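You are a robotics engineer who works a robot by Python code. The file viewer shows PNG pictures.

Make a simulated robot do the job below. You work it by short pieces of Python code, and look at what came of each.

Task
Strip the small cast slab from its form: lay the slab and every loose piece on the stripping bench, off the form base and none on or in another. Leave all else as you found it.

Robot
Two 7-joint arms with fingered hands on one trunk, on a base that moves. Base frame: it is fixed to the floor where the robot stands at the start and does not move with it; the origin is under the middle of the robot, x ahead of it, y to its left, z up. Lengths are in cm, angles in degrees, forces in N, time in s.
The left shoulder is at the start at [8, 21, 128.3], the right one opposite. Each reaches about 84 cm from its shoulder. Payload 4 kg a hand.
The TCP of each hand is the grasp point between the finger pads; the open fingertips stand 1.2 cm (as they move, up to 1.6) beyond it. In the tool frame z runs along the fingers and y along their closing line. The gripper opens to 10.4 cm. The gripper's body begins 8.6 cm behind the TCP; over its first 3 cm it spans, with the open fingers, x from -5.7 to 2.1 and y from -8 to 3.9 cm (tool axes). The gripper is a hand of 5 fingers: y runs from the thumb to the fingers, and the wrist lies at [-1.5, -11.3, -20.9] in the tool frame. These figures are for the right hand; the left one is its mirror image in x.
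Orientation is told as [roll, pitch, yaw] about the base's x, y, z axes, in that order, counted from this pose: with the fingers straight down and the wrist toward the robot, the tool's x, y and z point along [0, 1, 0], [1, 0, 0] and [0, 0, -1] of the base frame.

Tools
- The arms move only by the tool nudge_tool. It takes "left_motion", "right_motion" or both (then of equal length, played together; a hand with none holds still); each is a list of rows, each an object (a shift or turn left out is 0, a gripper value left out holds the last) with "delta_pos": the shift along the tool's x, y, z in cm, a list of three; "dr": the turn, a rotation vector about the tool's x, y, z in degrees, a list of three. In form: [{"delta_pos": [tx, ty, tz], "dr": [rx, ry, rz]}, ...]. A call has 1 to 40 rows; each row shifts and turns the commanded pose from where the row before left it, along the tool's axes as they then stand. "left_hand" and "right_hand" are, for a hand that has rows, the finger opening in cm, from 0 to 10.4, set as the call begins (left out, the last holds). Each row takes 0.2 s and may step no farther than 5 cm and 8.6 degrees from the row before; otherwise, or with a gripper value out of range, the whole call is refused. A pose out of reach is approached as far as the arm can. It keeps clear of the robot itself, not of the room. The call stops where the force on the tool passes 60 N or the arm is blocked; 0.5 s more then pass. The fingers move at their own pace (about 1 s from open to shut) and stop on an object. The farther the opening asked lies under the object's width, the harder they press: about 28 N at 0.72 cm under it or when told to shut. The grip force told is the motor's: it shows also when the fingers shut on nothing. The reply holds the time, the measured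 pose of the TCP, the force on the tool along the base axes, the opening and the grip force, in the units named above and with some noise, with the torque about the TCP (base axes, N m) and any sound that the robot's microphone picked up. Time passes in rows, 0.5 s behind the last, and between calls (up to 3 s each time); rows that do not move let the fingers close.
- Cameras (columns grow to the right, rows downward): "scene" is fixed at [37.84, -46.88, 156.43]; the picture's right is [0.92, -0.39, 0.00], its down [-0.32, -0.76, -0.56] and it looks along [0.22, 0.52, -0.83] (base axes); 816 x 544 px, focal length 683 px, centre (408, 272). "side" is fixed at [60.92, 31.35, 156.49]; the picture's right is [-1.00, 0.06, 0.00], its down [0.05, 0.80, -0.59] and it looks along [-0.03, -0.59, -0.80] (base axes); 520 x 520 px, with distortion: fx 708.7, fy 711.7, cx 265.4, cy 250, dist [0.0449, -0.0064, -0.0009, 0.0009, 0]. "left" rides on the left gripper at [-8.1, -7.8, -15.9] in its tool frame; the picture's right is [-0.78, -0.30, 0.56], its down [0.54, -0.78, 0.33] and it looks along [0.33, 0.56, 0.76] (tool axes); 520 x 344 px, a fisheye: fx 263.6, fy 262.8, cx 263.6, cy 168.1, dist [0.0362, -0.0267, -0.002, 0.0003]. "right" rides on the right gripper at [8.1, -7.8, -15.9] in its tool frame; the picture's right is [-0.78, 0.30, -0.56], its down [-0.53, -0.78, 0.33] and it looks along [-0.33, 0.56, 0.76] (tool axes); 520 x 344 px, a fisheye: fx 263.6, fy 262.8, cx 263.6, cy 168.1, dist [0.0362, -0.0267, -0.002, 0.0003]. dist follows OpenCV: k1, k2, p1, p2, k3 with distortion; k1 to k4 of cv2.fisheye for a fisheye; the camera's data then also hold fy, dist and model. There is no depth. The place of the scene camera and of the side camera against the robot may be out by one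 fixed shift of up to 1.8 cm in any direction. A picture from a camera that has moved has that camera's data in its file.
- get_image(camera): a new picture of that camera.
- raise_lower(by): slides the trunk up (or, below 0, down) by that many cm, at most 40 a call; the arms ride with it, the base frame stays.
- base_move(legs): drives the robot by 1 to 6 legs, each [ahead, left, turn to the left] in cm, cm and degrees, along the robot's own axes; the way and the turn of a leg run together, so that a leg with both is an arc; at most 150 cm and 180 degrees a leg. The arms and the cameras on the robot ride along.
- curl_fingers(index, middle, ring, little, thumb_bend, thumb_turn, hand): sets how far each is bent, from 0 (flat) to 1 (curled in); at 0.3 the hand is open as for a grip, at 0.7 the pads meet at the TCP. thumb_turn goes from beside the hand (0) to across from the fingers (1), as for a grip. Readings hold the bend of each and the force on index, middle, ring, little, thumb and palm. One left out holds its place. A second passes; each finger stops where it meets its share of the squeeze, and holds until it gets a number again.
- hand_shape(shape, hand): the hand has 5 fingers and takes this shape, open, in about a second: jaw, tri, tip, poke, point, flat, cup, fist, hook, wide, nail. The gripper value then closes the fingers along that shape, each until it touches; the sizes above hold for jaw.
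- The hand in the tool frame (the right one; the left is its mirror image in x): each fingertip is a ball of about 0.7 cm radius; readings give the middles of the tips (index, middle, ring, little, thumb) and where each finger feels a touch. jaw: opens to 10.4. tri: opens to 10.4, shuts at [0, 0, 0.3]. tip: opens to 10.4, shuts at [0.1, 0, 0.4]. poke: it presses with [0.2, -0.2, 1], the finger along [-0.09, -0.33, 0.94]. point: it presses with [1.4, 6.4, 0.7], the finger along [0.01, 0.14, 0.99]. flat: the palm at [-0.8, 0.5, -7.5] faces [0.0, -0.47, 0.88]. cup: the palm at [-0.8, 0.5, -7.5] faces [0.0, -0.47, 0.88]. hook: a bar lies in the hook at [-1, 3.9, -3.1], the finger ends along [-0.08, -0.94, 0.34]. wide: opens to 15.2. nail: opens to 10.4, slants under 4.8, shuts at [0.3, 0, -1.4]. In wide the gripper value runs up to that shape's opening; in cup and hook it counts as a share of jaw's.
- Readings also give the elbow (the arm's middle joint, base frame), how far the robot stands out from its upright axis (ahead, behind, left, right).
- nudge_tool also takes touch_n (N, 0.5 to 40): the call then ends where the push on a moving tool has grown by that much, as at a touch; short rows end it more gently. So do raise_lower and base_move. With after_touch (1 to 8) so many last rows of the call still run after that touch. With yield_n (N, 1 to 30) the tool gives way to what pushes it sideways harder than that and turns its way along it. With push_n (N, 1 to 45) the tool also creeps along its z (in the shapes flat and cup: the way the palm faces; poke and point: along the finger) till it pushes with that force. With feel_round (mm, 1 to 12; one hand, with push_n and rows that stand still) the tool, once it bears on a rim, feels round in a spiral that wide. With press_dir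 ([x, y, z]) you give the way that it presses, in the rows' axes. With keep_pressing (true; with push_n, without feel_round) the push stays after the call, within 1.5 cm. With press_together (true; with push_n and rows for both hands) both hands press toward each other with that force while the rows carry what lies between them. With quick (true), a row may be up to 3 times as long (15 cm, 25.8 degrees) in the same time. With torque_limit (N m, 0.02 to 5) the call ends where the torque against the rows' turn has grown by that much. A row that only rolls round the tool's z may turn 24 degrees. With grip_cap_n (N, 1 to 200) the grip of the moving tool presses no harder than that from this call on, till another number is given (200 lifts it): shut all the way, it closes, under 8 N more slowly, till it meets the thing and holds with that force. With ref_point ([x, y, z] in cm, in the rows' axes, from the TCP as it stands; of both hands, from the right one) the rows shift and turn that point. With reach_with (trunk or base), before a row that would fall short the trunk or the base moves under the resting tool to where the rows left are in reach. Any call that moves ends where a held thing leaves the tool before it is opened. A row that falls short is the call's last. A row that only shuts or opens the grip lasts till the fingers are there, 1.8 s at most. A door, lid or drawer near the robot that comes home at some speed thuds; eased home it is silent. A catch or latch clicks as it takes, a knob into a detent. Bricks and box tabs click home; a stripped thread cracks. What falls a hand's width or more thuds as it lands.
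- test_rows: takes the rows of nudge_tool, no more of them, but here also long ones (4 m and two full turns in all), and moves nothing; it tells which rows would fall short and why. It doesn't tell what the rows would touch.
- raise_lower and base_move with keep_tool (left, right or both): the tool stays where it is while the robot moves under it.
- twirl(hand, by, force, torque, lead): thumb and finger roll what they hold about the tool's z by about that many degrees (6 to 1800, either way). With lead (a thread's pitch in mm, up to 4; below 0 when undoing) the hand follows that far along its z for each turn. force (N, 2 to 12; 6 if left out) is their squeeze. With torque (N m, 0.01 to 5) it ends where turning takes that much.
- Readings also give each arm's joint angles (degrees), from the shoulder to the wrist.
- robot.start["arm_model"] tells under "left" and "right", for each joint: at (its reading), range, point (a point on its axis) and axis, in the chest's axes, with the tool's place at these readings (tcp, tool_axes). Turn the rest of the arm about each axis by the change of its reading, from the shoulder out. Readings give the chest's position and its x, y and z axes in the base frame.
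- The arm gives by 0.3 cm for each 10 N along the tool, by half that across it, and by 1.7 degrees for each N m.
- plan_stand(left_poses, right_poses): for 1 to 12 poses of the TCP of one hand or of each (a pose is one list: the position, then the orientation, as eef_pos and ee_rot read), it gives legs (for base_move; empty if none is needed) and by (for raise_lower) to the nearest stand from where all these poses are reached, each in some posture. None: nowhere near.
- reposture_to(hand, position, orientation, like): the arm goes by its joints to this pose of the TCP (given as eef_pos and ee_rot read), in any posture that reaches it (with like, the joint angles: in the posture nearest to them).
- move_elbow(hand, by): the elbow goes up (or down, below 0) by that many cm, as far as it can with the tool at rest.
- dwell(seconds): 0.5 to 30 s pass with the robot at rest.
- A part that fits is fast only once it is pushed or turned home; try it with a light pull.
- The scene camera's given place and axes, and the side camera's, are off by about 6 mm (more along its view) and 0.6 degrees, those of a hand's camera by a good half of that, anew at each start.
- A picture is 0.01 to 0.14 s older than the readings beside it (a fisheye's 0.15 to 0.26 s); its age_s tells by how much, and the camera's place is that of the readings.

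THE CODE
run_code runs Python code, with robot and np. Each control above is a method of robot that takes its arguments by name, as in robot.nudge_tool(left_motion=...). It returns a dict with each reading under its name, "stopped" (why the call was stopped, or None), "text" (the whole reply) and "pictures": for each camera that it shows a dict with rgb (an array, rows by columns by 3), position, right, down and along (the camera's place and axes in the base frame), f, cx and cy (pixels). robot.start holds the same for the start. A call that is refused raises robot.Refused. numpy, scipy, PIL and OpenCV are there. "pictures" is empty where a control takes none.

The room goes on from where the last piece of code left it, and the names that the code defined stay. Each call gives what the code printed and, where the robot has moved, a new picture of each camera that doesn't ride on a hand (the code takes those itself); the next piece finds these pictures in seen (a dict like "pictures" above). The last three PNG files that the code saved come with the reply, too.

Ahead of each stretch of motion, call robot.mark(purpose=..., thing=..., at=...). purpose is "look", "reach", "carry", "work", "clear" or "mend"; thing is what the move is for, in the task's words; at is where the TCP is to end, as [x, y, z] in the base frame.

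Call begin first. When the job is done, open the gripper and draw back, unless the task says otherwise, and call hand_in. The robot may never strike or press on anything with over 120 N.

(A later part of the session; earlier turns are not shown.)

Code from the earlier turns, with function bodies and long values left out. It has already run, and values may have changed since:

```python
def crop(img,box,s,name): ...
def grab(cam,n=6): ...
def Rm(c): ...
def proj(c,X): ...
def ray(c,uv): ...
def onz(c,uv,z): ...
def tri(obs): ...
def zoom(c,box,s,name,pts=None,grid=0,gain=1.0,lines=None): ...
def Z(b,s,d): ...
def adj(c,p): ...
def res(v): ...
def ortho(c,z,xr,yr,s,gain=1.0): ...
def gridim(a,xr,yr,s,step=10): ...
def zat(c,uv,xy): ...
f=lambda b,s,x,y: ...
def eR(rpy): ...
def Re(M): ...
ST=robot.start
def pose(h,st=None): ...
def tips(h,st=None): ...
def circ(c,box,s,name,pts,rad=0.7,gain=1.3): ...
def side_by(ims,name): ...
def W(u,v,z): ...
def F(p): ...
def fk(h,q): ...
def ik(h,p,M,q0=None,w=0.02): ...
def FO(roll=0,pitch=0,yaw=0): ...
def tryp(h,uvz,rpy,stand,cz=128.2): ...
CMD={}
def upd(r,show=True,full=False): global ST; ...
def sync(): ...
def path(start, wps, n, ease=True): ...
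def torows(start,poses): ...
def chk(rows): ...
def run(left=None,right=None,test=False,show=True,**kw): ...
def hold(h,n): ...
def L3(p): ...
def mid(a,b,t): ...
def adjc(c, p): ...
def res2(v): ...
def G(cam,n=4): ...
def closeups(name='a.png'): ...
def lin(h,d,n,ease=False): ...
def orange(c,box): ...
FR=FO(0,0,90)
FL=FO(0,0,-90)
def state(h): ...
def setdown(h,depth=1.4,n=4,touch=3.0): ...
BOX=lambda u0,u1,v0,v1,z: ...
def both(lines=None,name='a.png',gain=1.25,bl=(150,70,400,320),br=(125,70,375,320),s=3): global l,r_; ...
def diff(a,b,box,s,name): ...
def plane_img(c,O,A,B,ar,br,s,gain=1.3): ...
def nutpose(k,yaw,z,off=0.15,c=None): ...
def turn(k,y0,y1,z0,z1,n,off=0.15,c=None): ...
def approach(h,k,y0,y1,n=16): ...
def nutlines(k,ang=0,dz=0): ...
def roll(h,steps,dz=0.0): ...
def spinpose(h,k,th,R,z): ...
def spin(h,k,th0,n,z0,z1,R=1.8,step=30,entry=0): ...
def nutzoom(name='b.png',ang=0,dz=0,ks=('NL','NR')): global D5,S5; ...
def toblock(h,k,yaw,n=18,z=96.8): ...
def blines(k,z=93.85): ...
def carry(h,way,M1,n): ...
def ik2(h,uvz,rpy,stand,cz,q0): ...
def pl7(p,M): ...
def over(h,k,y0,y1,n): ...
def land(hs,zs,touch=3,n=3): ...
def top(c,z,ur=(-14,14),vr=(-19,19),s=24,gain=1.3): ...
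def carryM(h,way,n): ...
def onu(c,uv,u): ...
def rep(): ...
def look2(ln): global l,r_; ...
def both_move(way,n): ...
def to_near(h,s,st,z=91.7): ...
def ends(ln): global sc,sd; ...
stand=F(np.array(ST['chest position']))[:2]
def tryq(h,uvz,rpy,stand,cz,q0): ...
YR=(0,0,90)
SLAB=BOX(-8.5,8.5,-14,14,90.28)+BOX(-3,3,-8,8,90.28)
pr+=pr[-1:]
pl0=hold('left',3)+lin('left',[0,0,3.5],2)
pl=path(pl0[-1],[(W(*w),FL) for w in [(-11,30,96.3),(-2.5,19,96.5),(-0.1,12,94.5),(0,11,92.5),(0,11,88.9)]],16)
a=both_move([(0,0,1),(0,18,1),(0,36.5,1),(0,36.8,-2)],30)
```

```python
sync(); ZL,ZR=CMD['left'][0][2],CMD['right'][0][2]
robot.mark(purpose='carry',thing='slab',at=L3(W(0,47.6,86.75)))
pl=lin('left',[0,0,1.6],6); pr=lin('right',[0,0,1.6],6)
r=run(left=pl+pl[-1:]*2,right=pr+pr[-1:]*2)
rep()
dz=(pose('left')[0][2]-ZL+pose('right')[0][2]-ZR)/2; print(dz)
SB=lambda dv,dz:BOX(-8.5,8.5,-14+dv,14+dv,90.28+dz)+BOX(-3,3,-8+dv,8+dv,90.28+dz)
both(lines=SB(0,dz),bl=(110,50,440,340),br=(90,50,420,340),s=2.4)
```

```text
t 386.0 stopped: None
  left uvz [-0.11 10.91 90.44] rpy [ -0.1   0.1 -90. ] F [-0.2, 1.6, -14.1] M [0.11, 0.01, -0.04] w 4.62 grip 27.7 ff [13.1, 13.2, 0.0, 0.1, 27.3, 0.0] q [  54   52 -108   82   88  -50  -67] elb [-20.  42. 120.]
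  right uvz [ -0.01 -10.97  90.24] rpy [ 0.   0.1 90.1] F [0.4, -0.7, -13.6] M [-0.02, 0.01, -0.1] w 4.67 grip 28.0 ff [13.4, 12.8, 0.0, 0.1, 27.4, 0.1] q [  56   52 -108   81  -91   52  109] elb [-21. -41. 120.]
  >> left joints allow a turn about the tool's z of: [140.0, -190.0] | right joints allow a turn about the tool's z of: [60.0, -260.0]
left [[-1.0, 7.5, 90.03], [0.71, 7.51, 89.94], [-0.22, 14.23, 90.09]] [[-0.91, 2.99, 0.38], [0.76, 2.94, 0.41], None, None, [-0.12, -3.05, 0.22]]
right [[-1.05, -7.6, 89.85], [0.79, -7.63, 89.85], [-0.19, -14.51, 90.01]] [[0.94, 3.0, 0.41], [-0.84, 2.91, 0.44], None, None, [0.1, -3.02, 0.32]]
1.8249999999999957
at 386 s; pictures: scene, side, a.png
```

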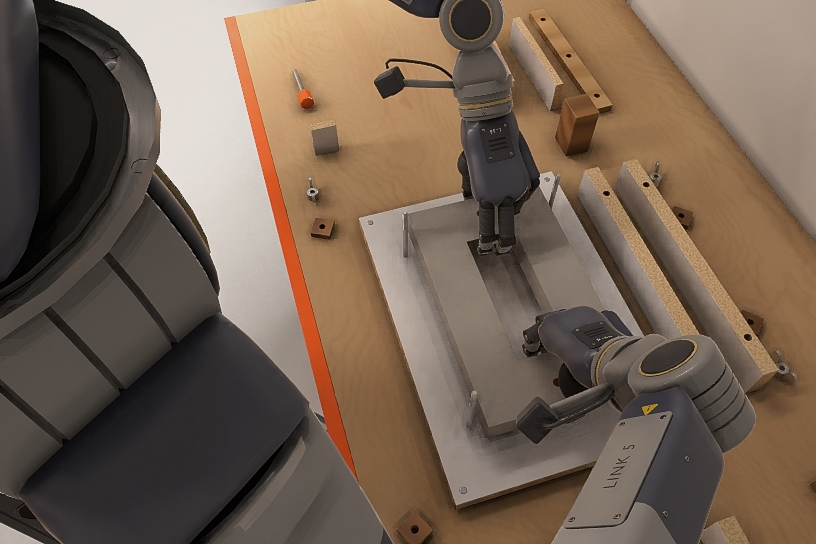

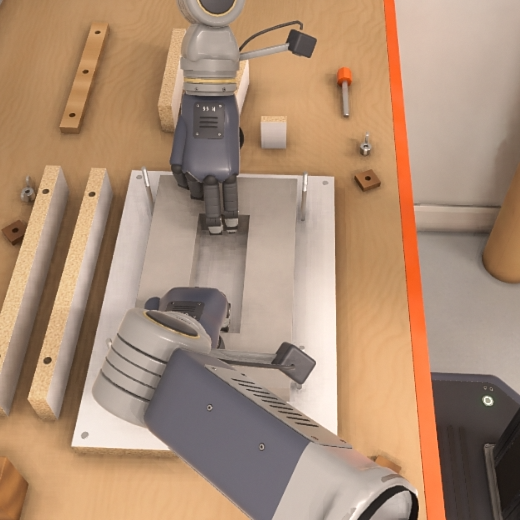

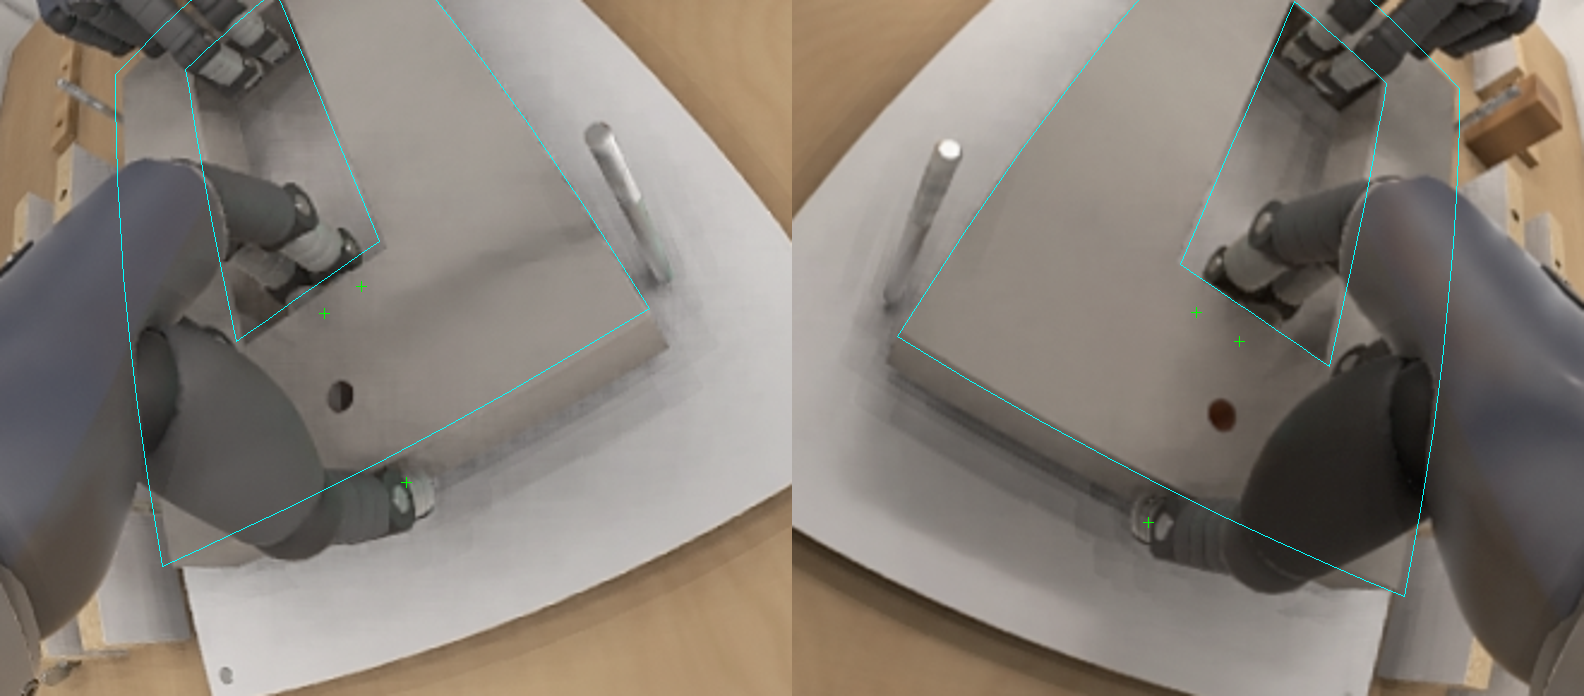

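```python
sync()
a=both_move([(0.1,4,0),(0.1,26,0),(0,37,0)],30)
r=run(**a)
rep()
pm=(F(pose('left')[0])+F(pose('right')[0]))/2; print(pm)
dz=(pose('left')[0][2]-ZL+pose('right')[0][2]-ZR)/2; print(dz)
both(lines=SB(pm[1],dz),bl=(0,0,520,344),br=(0,0,520,344),s=1.7)
```

```text
t 392.5 stopped: None
  left uvz [-0.05 48.14 90.06] rpy [ -0.2  -0.3 -90.1] F [0.8, 2.6, -13.4] M [0.11, 0.0, -0.02] w 4.6 grip 28.5 ff [13.1, 12.7, 0.0, 0.0, 27.7, 0.0] q [  66   62  -95   31  110  -86 -129] elb [-23.  47. 124.]
  right uvz [-0.03 26.12 90.05] rpy [ 0.1  0.2 90.1] F [-1.1, -2.2, -13.2] M [0.0, 0.0, -0.13] w 4.6 grip 28.8 ff [12.7, 13.0, 0.0, 0.1, 28.0, 0.1] q [-24  56 -81  39 -94  37 139] elb [ -9. -12. 121.]
  >> left joints allow a turn about the tool's z of: [50.0, -80.0] | right joints allow a turn about the tool's z of: [0.0, -20.0]
left [[-0.94, 44.73, 89.67], [0.77, 44.74, 89.58], [-0.1, 51.7, 89.77]] [[-0.88, 2.95, 0.39], [0.8, 3.04, 0.44], None, None, [-0.12, -3.02, 0.25]]
right [[-0.92, 29.42, 89.63], [0.89, 29.52, 89.62], [0.13, 22.71, 89.82]] [[0.9, 2.88, 0.42], [-0.88, 2.85, 0.39], None, None, [-0.09, -3.17, 0.34]]
[-0.04 37.13 90.06]
1.5399999999999991
at 392 s; pictures: scene, side, a.png
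```

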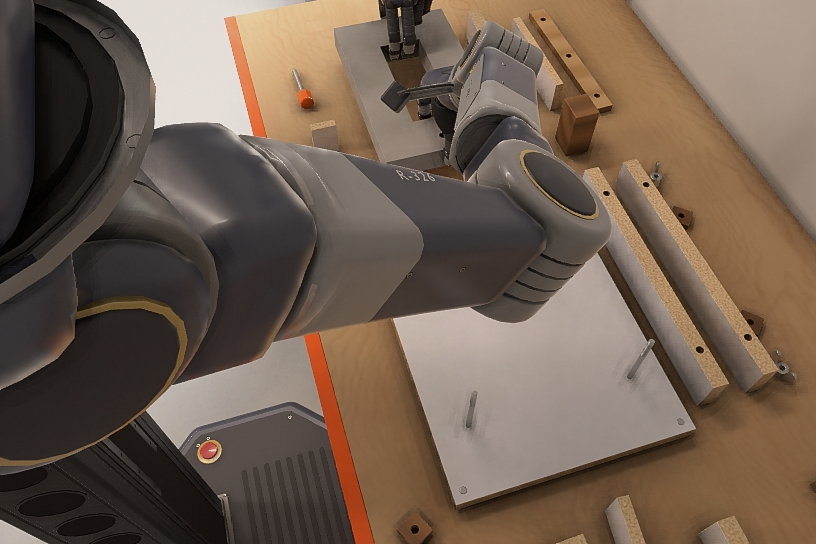

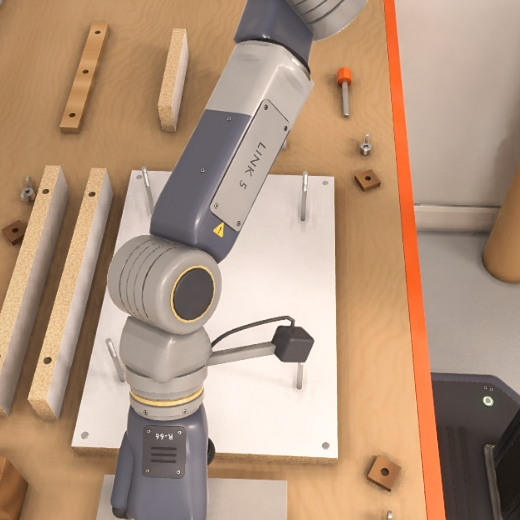

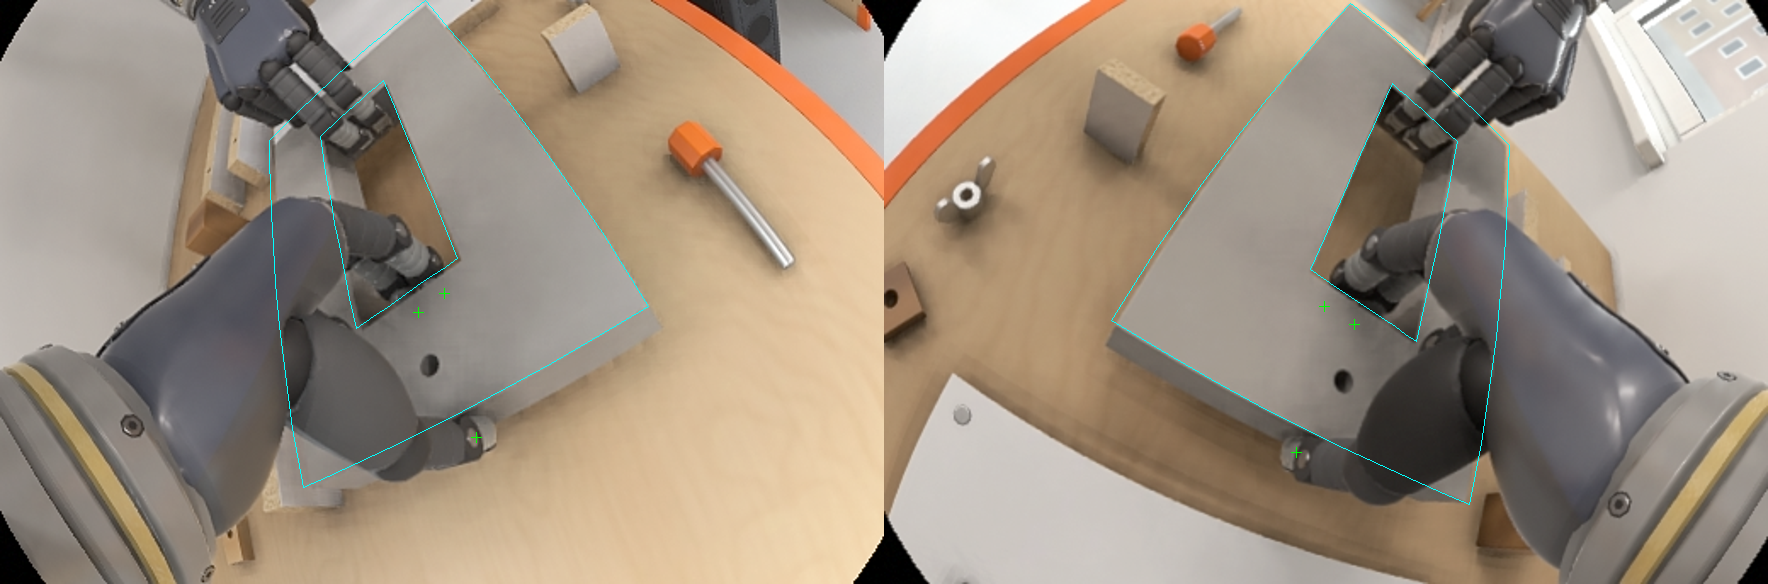

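```python
r=upd(robot.raise_lower(by=-3.9,touch_n=11))
rep()
pm=(F(pose('left')[0])+F(pose('right')[0]))/2; print(pm, pose('left')[0][2]-ZL, pose('right')[0][2]-ZR)
both(lines=SB(pm[1],-1.87),bl=(0,0,520,344),br=(0,0,520,344),s=1.7)
```

```text
t 395.6 stopped: the force on the tool changed by as much as was asked; the commanded pose is now the measured one
  left uvz [ 0.01 48.08 86.85] rpy [ -0.2  -0.4 -89.9] F [0.8, 2.4, -12.3] M [0.01, 0.02, 0.01] w 4.58 grip 27.9 ff [12.7, 13.3, 0.0, 0.1, 27.5, 0.1] q [  66   63  -96   32  111  -86 -129] elb [-23.  47. 121.]
  right uvz [-0.01 26.09 86.81] rpy [ 0.   0.3 90. ] F [0.6, -1.4, -10.2] M [-0.13, -0.02, -0.14] w 4.6 grip 27.9 ff [13.3, 12.9, 0.0, 0.0, 27.3, 0.0] q [-23  56 -82  40 -95  38 141] elb [ -9. -12. 118.]
  >> stopped: the force on the tool changed by as much as was asked; the commanded pose is now the measured one
left [[-0.87, 44.66, 86.47], [0.84, 44.68, 86.38], [0.01, 51.47, 86.51]] [[-0.91, 2.87, 0.39], [0.77, 2.98, 0.37], None, None, [0.03, -3.09, 0.35]]
right [[-0.89, 29.4, 86.38], [0.86, 29.37, 86.39], [0.03, 22.54, 86.55]] [[0.89, 2.89, 0.46], [-0.88, 2.9, 0.42], None, None, [-0.04, -3.1, 0.33]]
[ 0.   37.08 86.83] -1.7600000000000051 -1.6099999999999994
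at 396 s; pictures: scene, side, a.png
```

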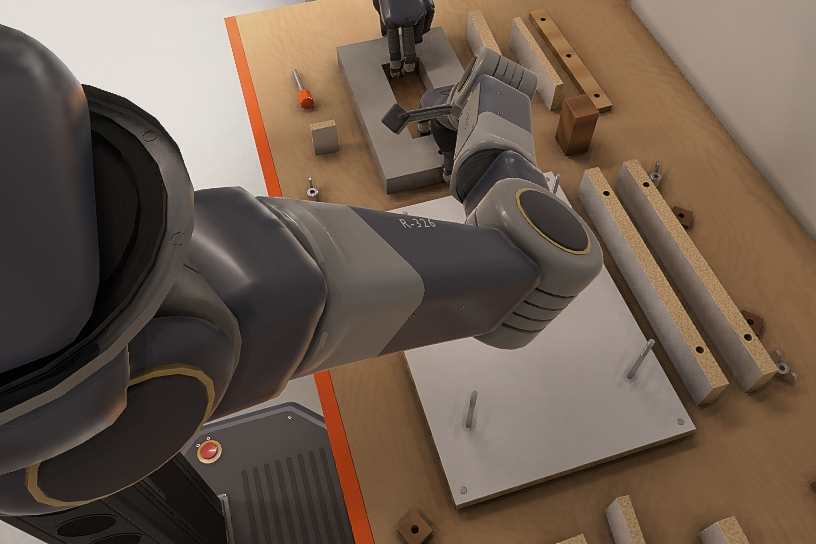

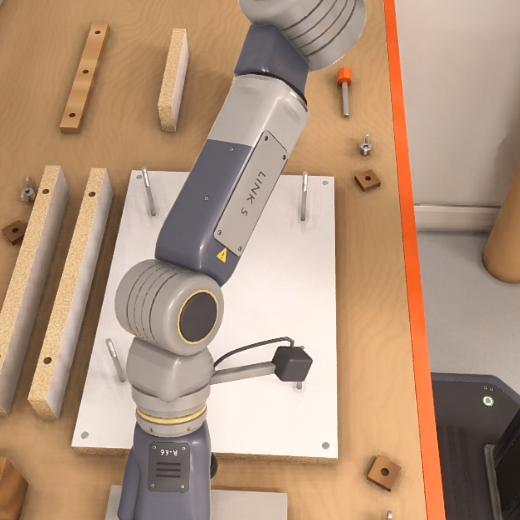

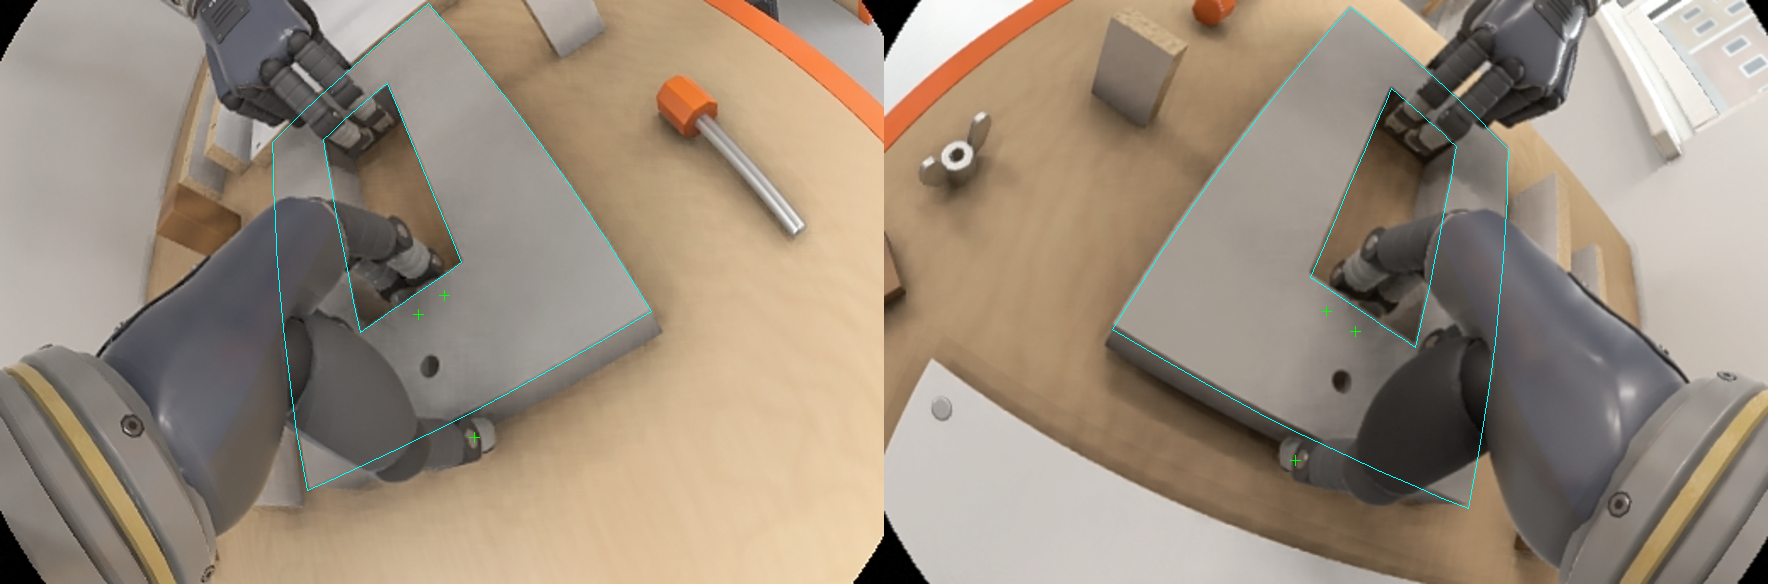

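```python
sync()
pl=lin('left',[0,0,-.45],3); pr=lin('right',[0,0,-.4],3)
r=run(left=pl+pl[-1:]*2,right=pr+pr[-1:]*2)
rep()
```

```text
t 396.7 stopped: None
  left uvz [ 0.01 48.07 86.81] rpy [ -0.1  -0.4 -89.9] F [-0.2, 2.4, -4.3] M [0.02, 0.01, 0.0] w 4.58 grip 27.8 ff [12.1, 13.0, 0.0, 0.1, 28.4, 0.0] q [  66   63  -96   31  111  -86 -129] elb [-23.  47. 121.]
  right uvz [-0.02 26.12 86.77] rpy [-0.1  0.1 90.1] F [1.5, -4.6, -2.4] M [-0.11, -0.03, -0.16] w 4.64 grip 28.0 ff [12.2, 12.3, 0.0, 0.0, 28.9, 0.0] q [-24  56 -81  39 -95  38 140] elb [ -9. -12. 118.]
  >> left joints allow a turn about the tool's z of: [50.0, -80.0] | right joints allow a turn about the tool's z of: [0.0, -20.0]
left [[-0.89, 44.76, 86.5], [0.84, 44.67, 86.34], [0.01, 51.46, 86.47]] [[-0.81, 2.97, 0.46], [0.81, 2.9, 0.37], None, None, [-0.11, -3.06, 0.34]]
right [[-0.91, 29.43, 86.35], [0.84, 29.4, 86.37], [0.04, 22.48, 86.42]] [[0.89, 2.86, 0.42], [-0.93, 2.89, 0.36], None, None, [-0.14, -3.18, 0.26]]
at 397 s; pictures: scene, side
```

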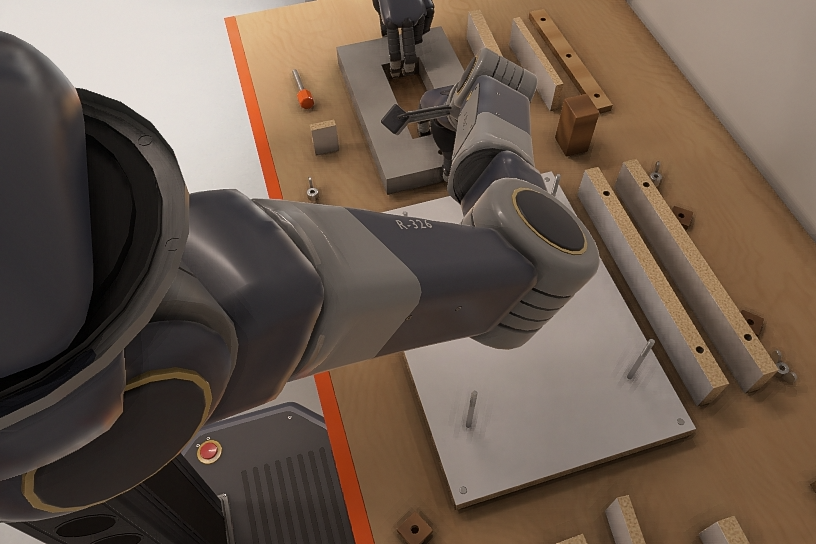

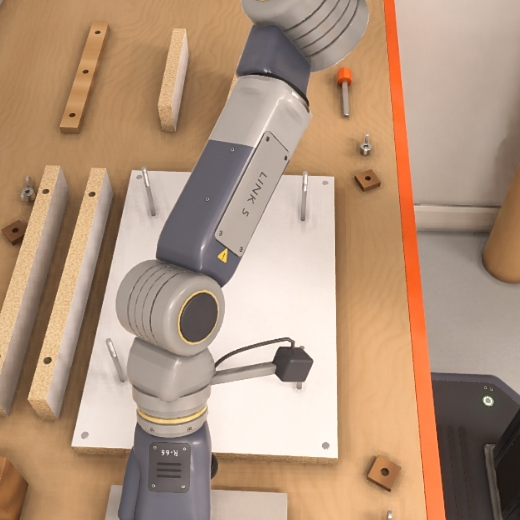

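```python
sync()
robot.mark(purpose='clear',thing='slab',at=L3(W(-6,34,106)))
pl=hold('left',4)+lin('left',[0,0,6],4); pr=hold('right',4)+lin('right',[0,0,6],4)
pl2=path(pl[-1],[(W(-1,45.5,99),FL),(W(-6,34,106),FO(0,0,-65))],14)
pr2=path(pr[-1],[(W(-0.3,23,100),FR),(W(-2,5,105),FO(0,0,85)),(W(-6,-14,106),FO(0,0,70))],14)
run(left=pl+pl2,right=pr+pr2,test=True)
r=run(left=pl,right=pr,left_hand=7.5,right_hand=7.5)
both(lines=SB(37.1,-1.87),bl=(0,0,520,344),br=(0,0,520,344),s=1.7)
```

```text
{'left_motion': (np.float64(1.88), np.float64(3.34)), 'right_motion': (np.float64(4.68), np.float64(3.14))}
every row is in reach
left fingertips at the last pose, as now bent (base frame): [[61.3, 15.7, 105.2], [62.9, 16.1, 105.2], [63.2, 20.4, 112.2], [64.4, 20.8, 112.7], [59.9, 22.4, 105.3]]
right fingertips at the last pose, as now bent (base frame): [[56.9, -25.2, 105.1], [58.5, -26.0, 105.1], [58.3, -30.2, 112.0], [59.4, -30.8, 112.6], [54.8, -31.9, 105.2]]
t 400.4 stopped: None
  left uvz [-0.12 47.74 92.33] rpy [ -0.2  -0.4 -90. ] F [-1.0, -0.1, -0.4] M [0.04, 0.0, 0.0] w 7.64 grip 0.0 ff [0.1, 0.0, 0.0, 0.1, 0.0, 0.1] q [  71   68  -96   43  111  -88 -121] elb [-25.  49. 123.]
  right uvz [ 0.09 26.11 92.39] rpy [ 0.   0.  90.1] F [0.5, -0.4, 0.8] M [0.01, 0.03, 0.0] w 7.43 grip 0.1 ff [0.0, 0.0, 0.0, 0.0, 0.0, 0.0] q [-19  61 -84  50 -98  42 150] elb [ -7. -14. 120.]
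  >> left joints allow a turn about the tool's z of: [60.0, -80.0] | right joints allow a turn about the tool's z of: [10.0, -40.0]
at 400 s; pictures: scene, side, a.png
```

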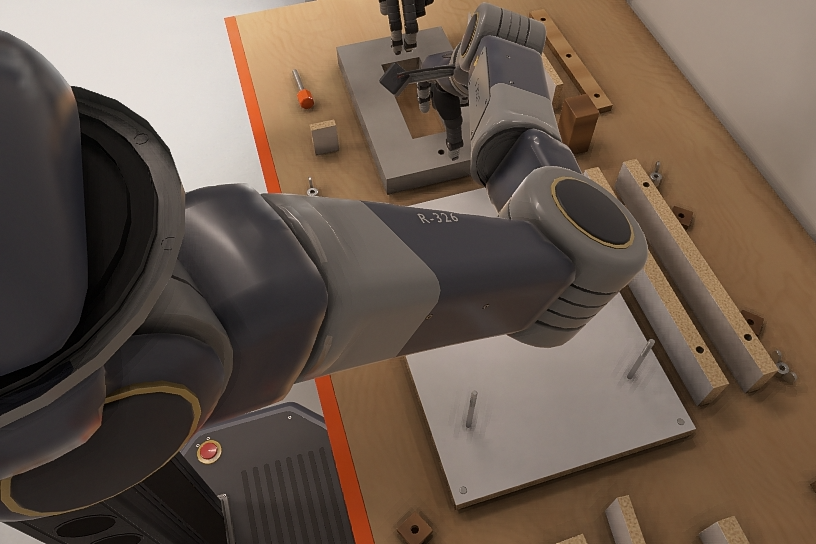

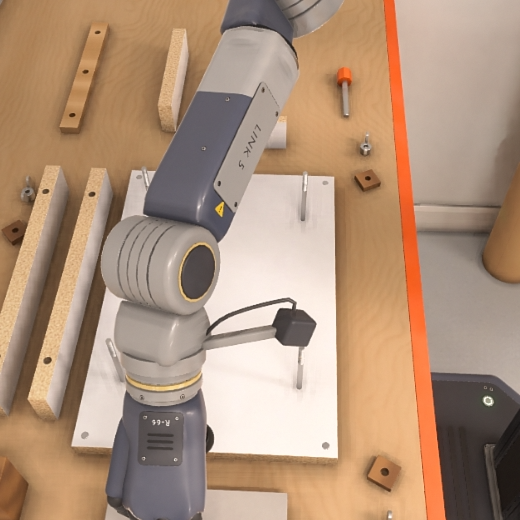

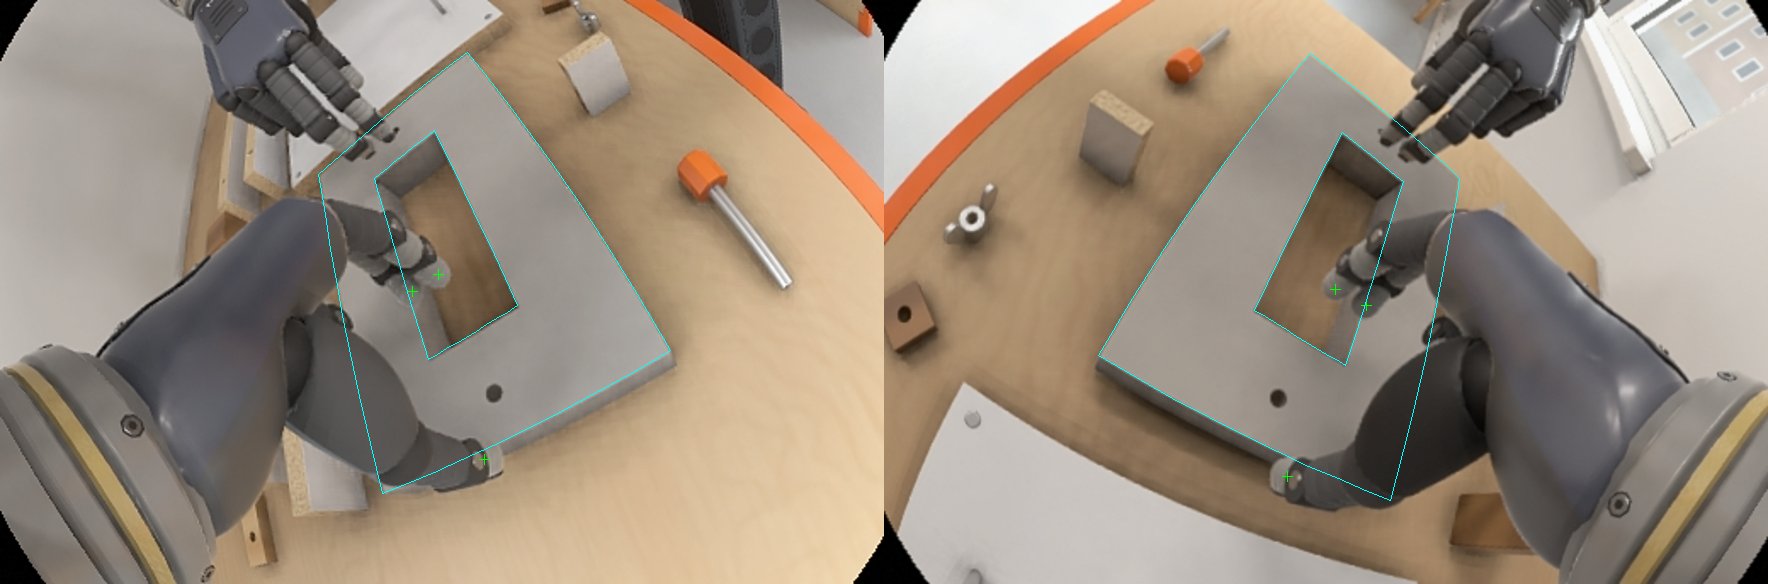

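```python
sync()
pl2=path(CMD['left'],[(W(-1,45.5,99),FL),(W(-6,34,106),FO(0,0,-65))],17)
pr2=path(CMD['right'],[(W(-0.3,23,100),FR),(W(-2,5,105),FO(0,0,85)),(W(-6,-16,106),FO(0,0,70))],17)
r=run(left=pl2,right=pr2)
sc=G('scene',5); sd=G('side',5)
zoom(sc,(180,0,816,544),2,'b.png',gain=1.3)
zoom(sd,(0,0,520,520),2,'c.png',gain=1.0)
both(bl=(0,0,520,344),br=(0,0,520,344),s=1.9,gain=1.1)
```

```text
t 404.9 stopped: None
  left uvz [ -5.83  34.07 106.07] rpy [  0.4  -0.1 -64.9] F [-0.8, 0.1, 0.0] M [0.0, 0.02, 0.0] w 7.64 grip 0.0 ff [0.0, 0.1, 0.1, 0.0, 0.0, 0.0] q [100  78 -97 106 110 -68 -65] elb [-39.  51. 128.]
  right uvz [ -6.45 -16.25 105.71] rpy [-0.3  0.1 69.7] F [-0.9, -0.1, -0.3] M [0.01, 0.02, -0.02] w 7.43 grip 0.0 ff [0.1, 0.0, 0.1, 0.1, 0.0, 0.1] q [ 82  70 -99 122 -92  61 147] elb [-31. -48. 124.]
  >> left joints allow a turn about the tool's z of: [150.0, -40.0] | right joints allow a turn about the tool's z of: [20.0, -270.0]
at 405 s; pictures: scene, side, b.png, c.png, a.png
```

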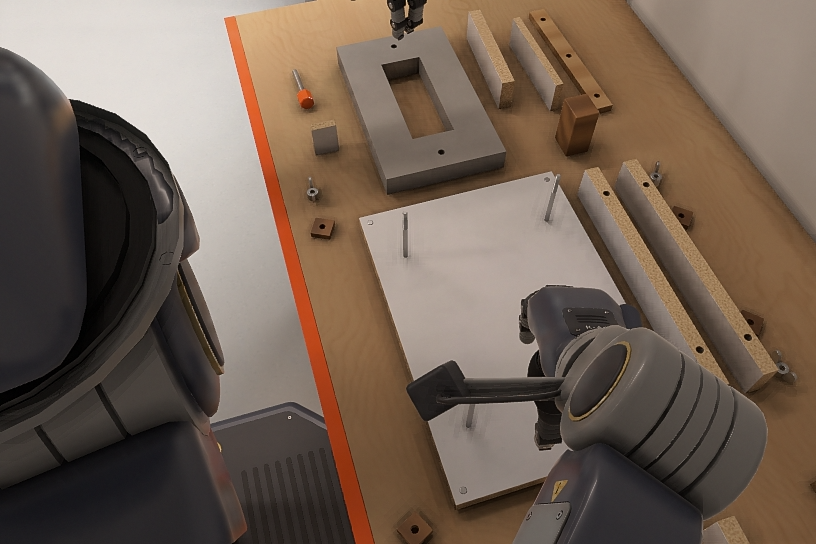

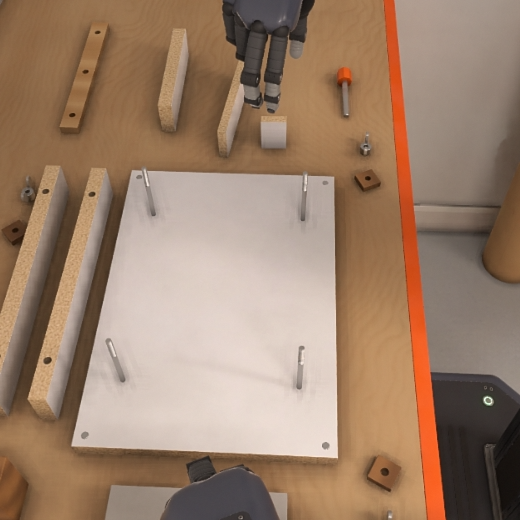

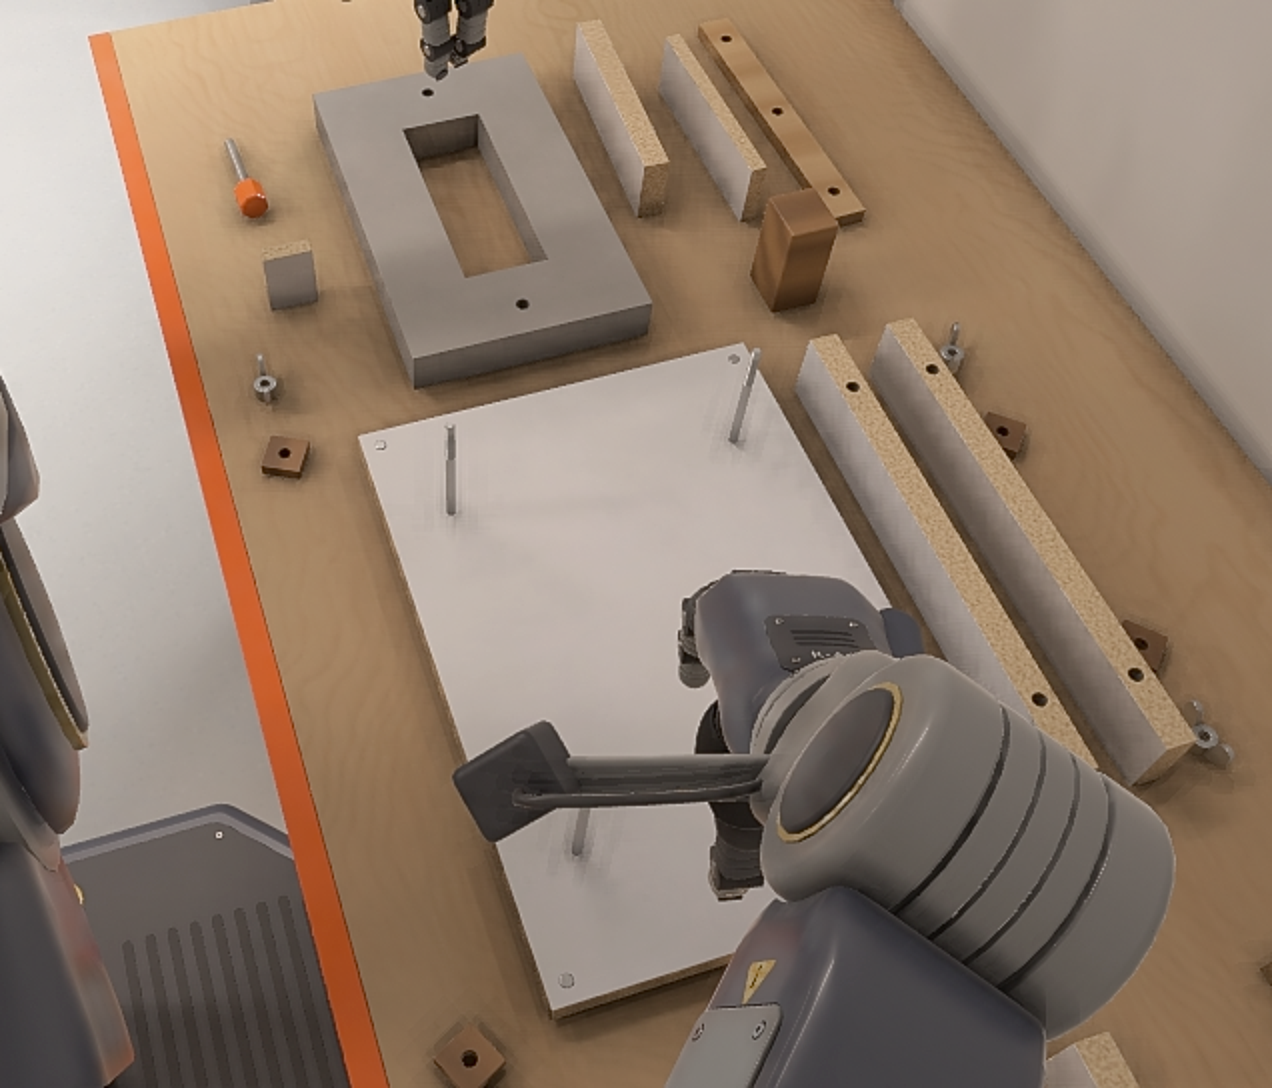

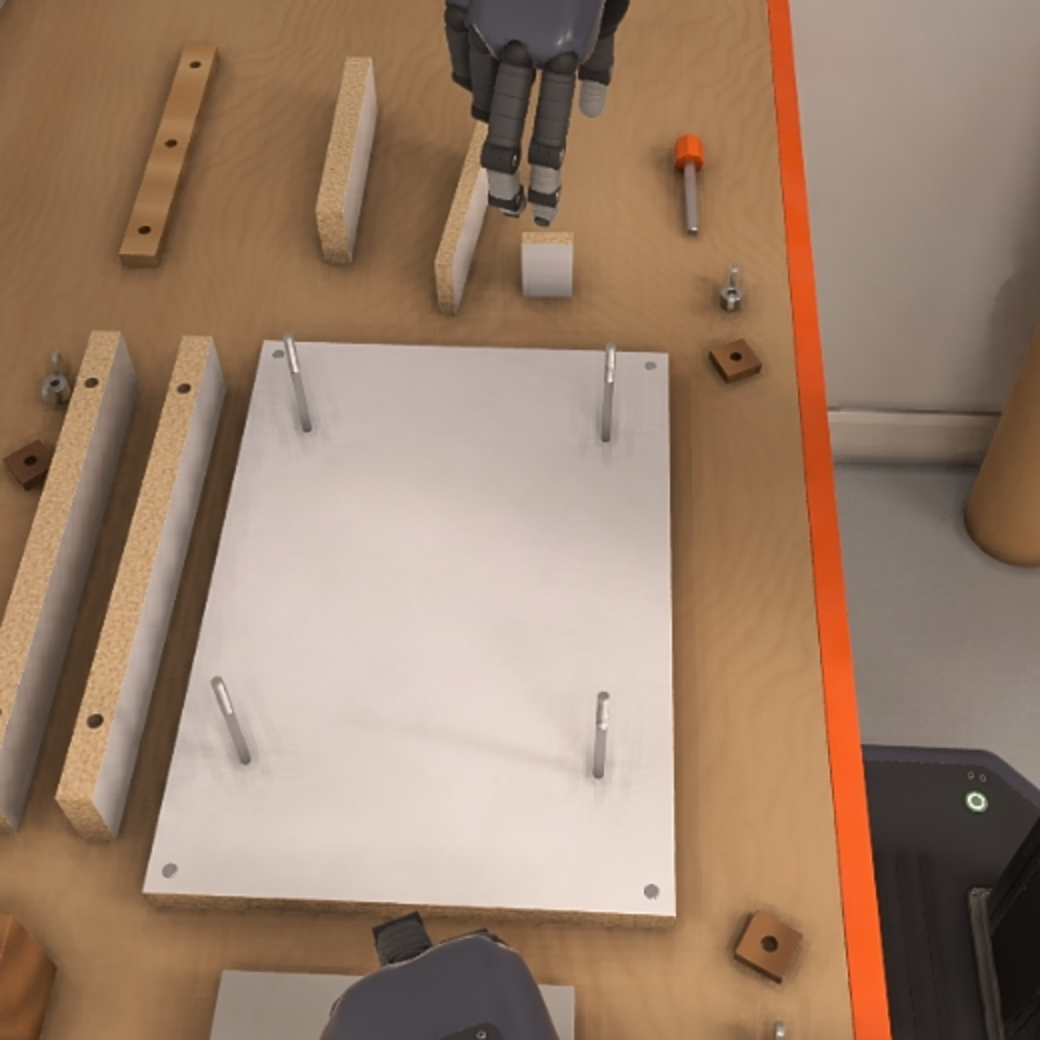

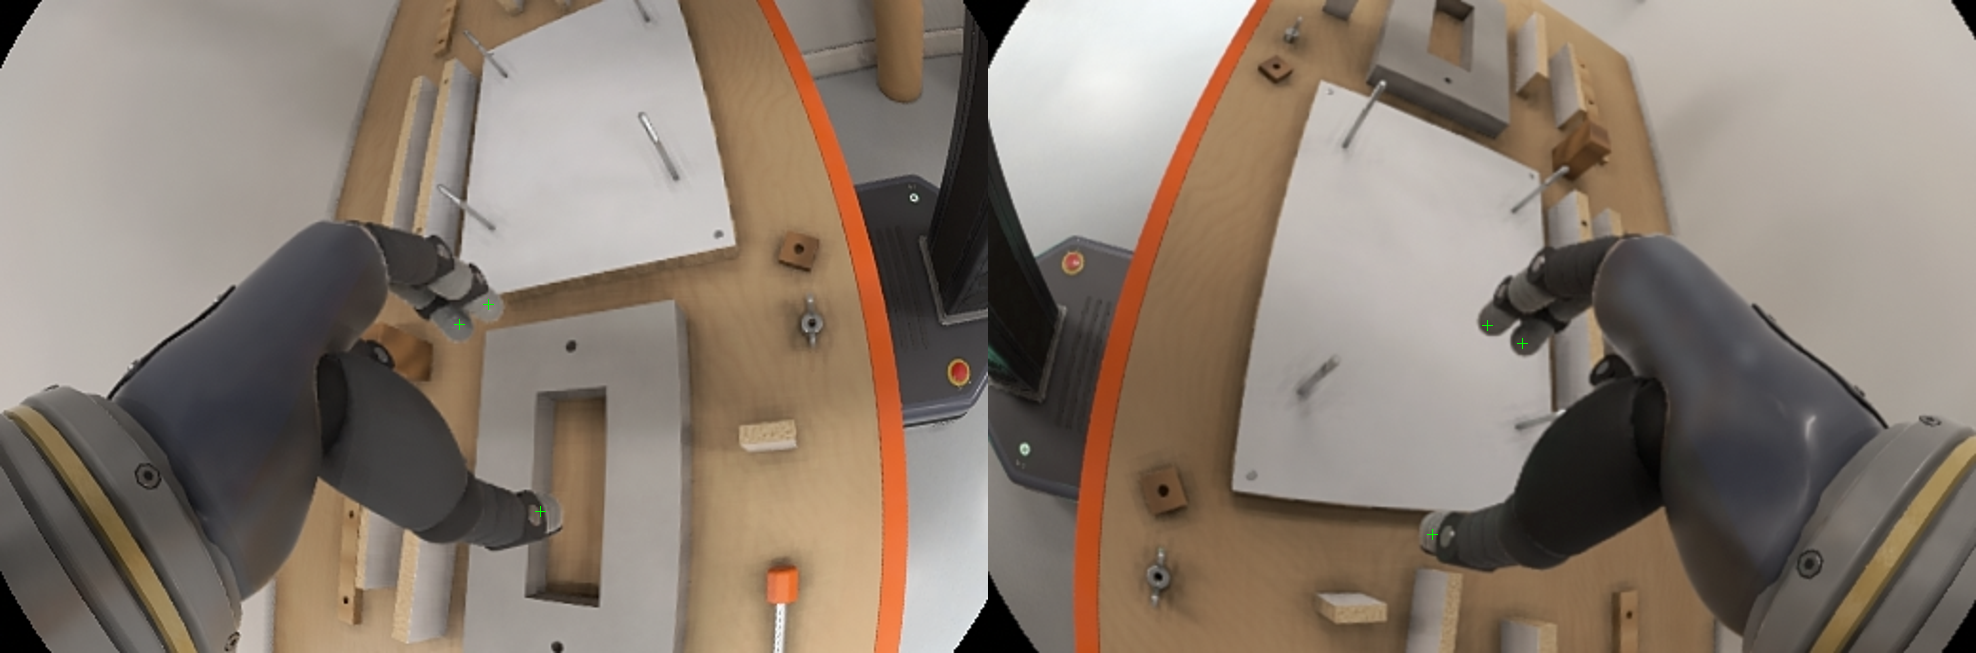

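```python
S=lambda x,y,z:F(onz(sc,(180+x/2-.5,y/2-.5),z))[:2]
D=lambda x,y,z:F(onz(sd,(x/2-.5,y/2-.5),z))[:2]
print('far wall top corners',S(887,324,90.05),S(912,318,90.05),S(1165,752,90.05),S(1194,741,90.05))
print('near wall top corners',S(808,341,90.05),S(835,335,90.05),D(183,336,90.05),D(212,337,90.05))
print('washer centres',S(1002,431,86.0),S(1141,644,86.0),' nut centres',S(951,353,86.2),S(1205,736,86.2))
print('washer corners',S(992,411,86.0),S(1027,419,86.0),S(1135,618,86.0),S(1166,631,86.0))
print('slab corners',S(414,357,88.4),S(651,303,88.4),S(525,55,88.4),S(314,95,88.4))
print('base corners',S(358,435,86.9),S(744,343,86.9),D(262,341,86.9),D(668,352,86.9))
print('near core end',D(437,262,90.05),D(456,264,90.05))
```

```text
far wall top corners [21.48 15.29] [23.29 15.29] [ 21.64 -16.62] [ 23.48 -16.51]
near wall top corners [15.91 15.46] [17.81 15.42] [ 17.77 -16.26] [ 15.9  -16.26]
washer centres [27.11  7.62] [26.94 -9.02]  nut centres [27.03 14.52] [ 26.96 -15.37]
washer corners [27.32  9.31] [29.19  8.03] [27.59 -7.36] [28.86 -8.68]
slab corners [-8.52 23.03] [ 8.17 22.95] [ 8.42 50.41] [-8.53 50.6 ]
base corners [-13.49  18.99] [13.54 18.95] [ 13.63 -18.98] [-13.49 -19.17]
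near core end [  2.11 -23.7 ] [  0.83 -23.57]
at 405 s; pictures: none, as the robot has not moved
```

Request:
hand_in()

```text
Handed in.
```

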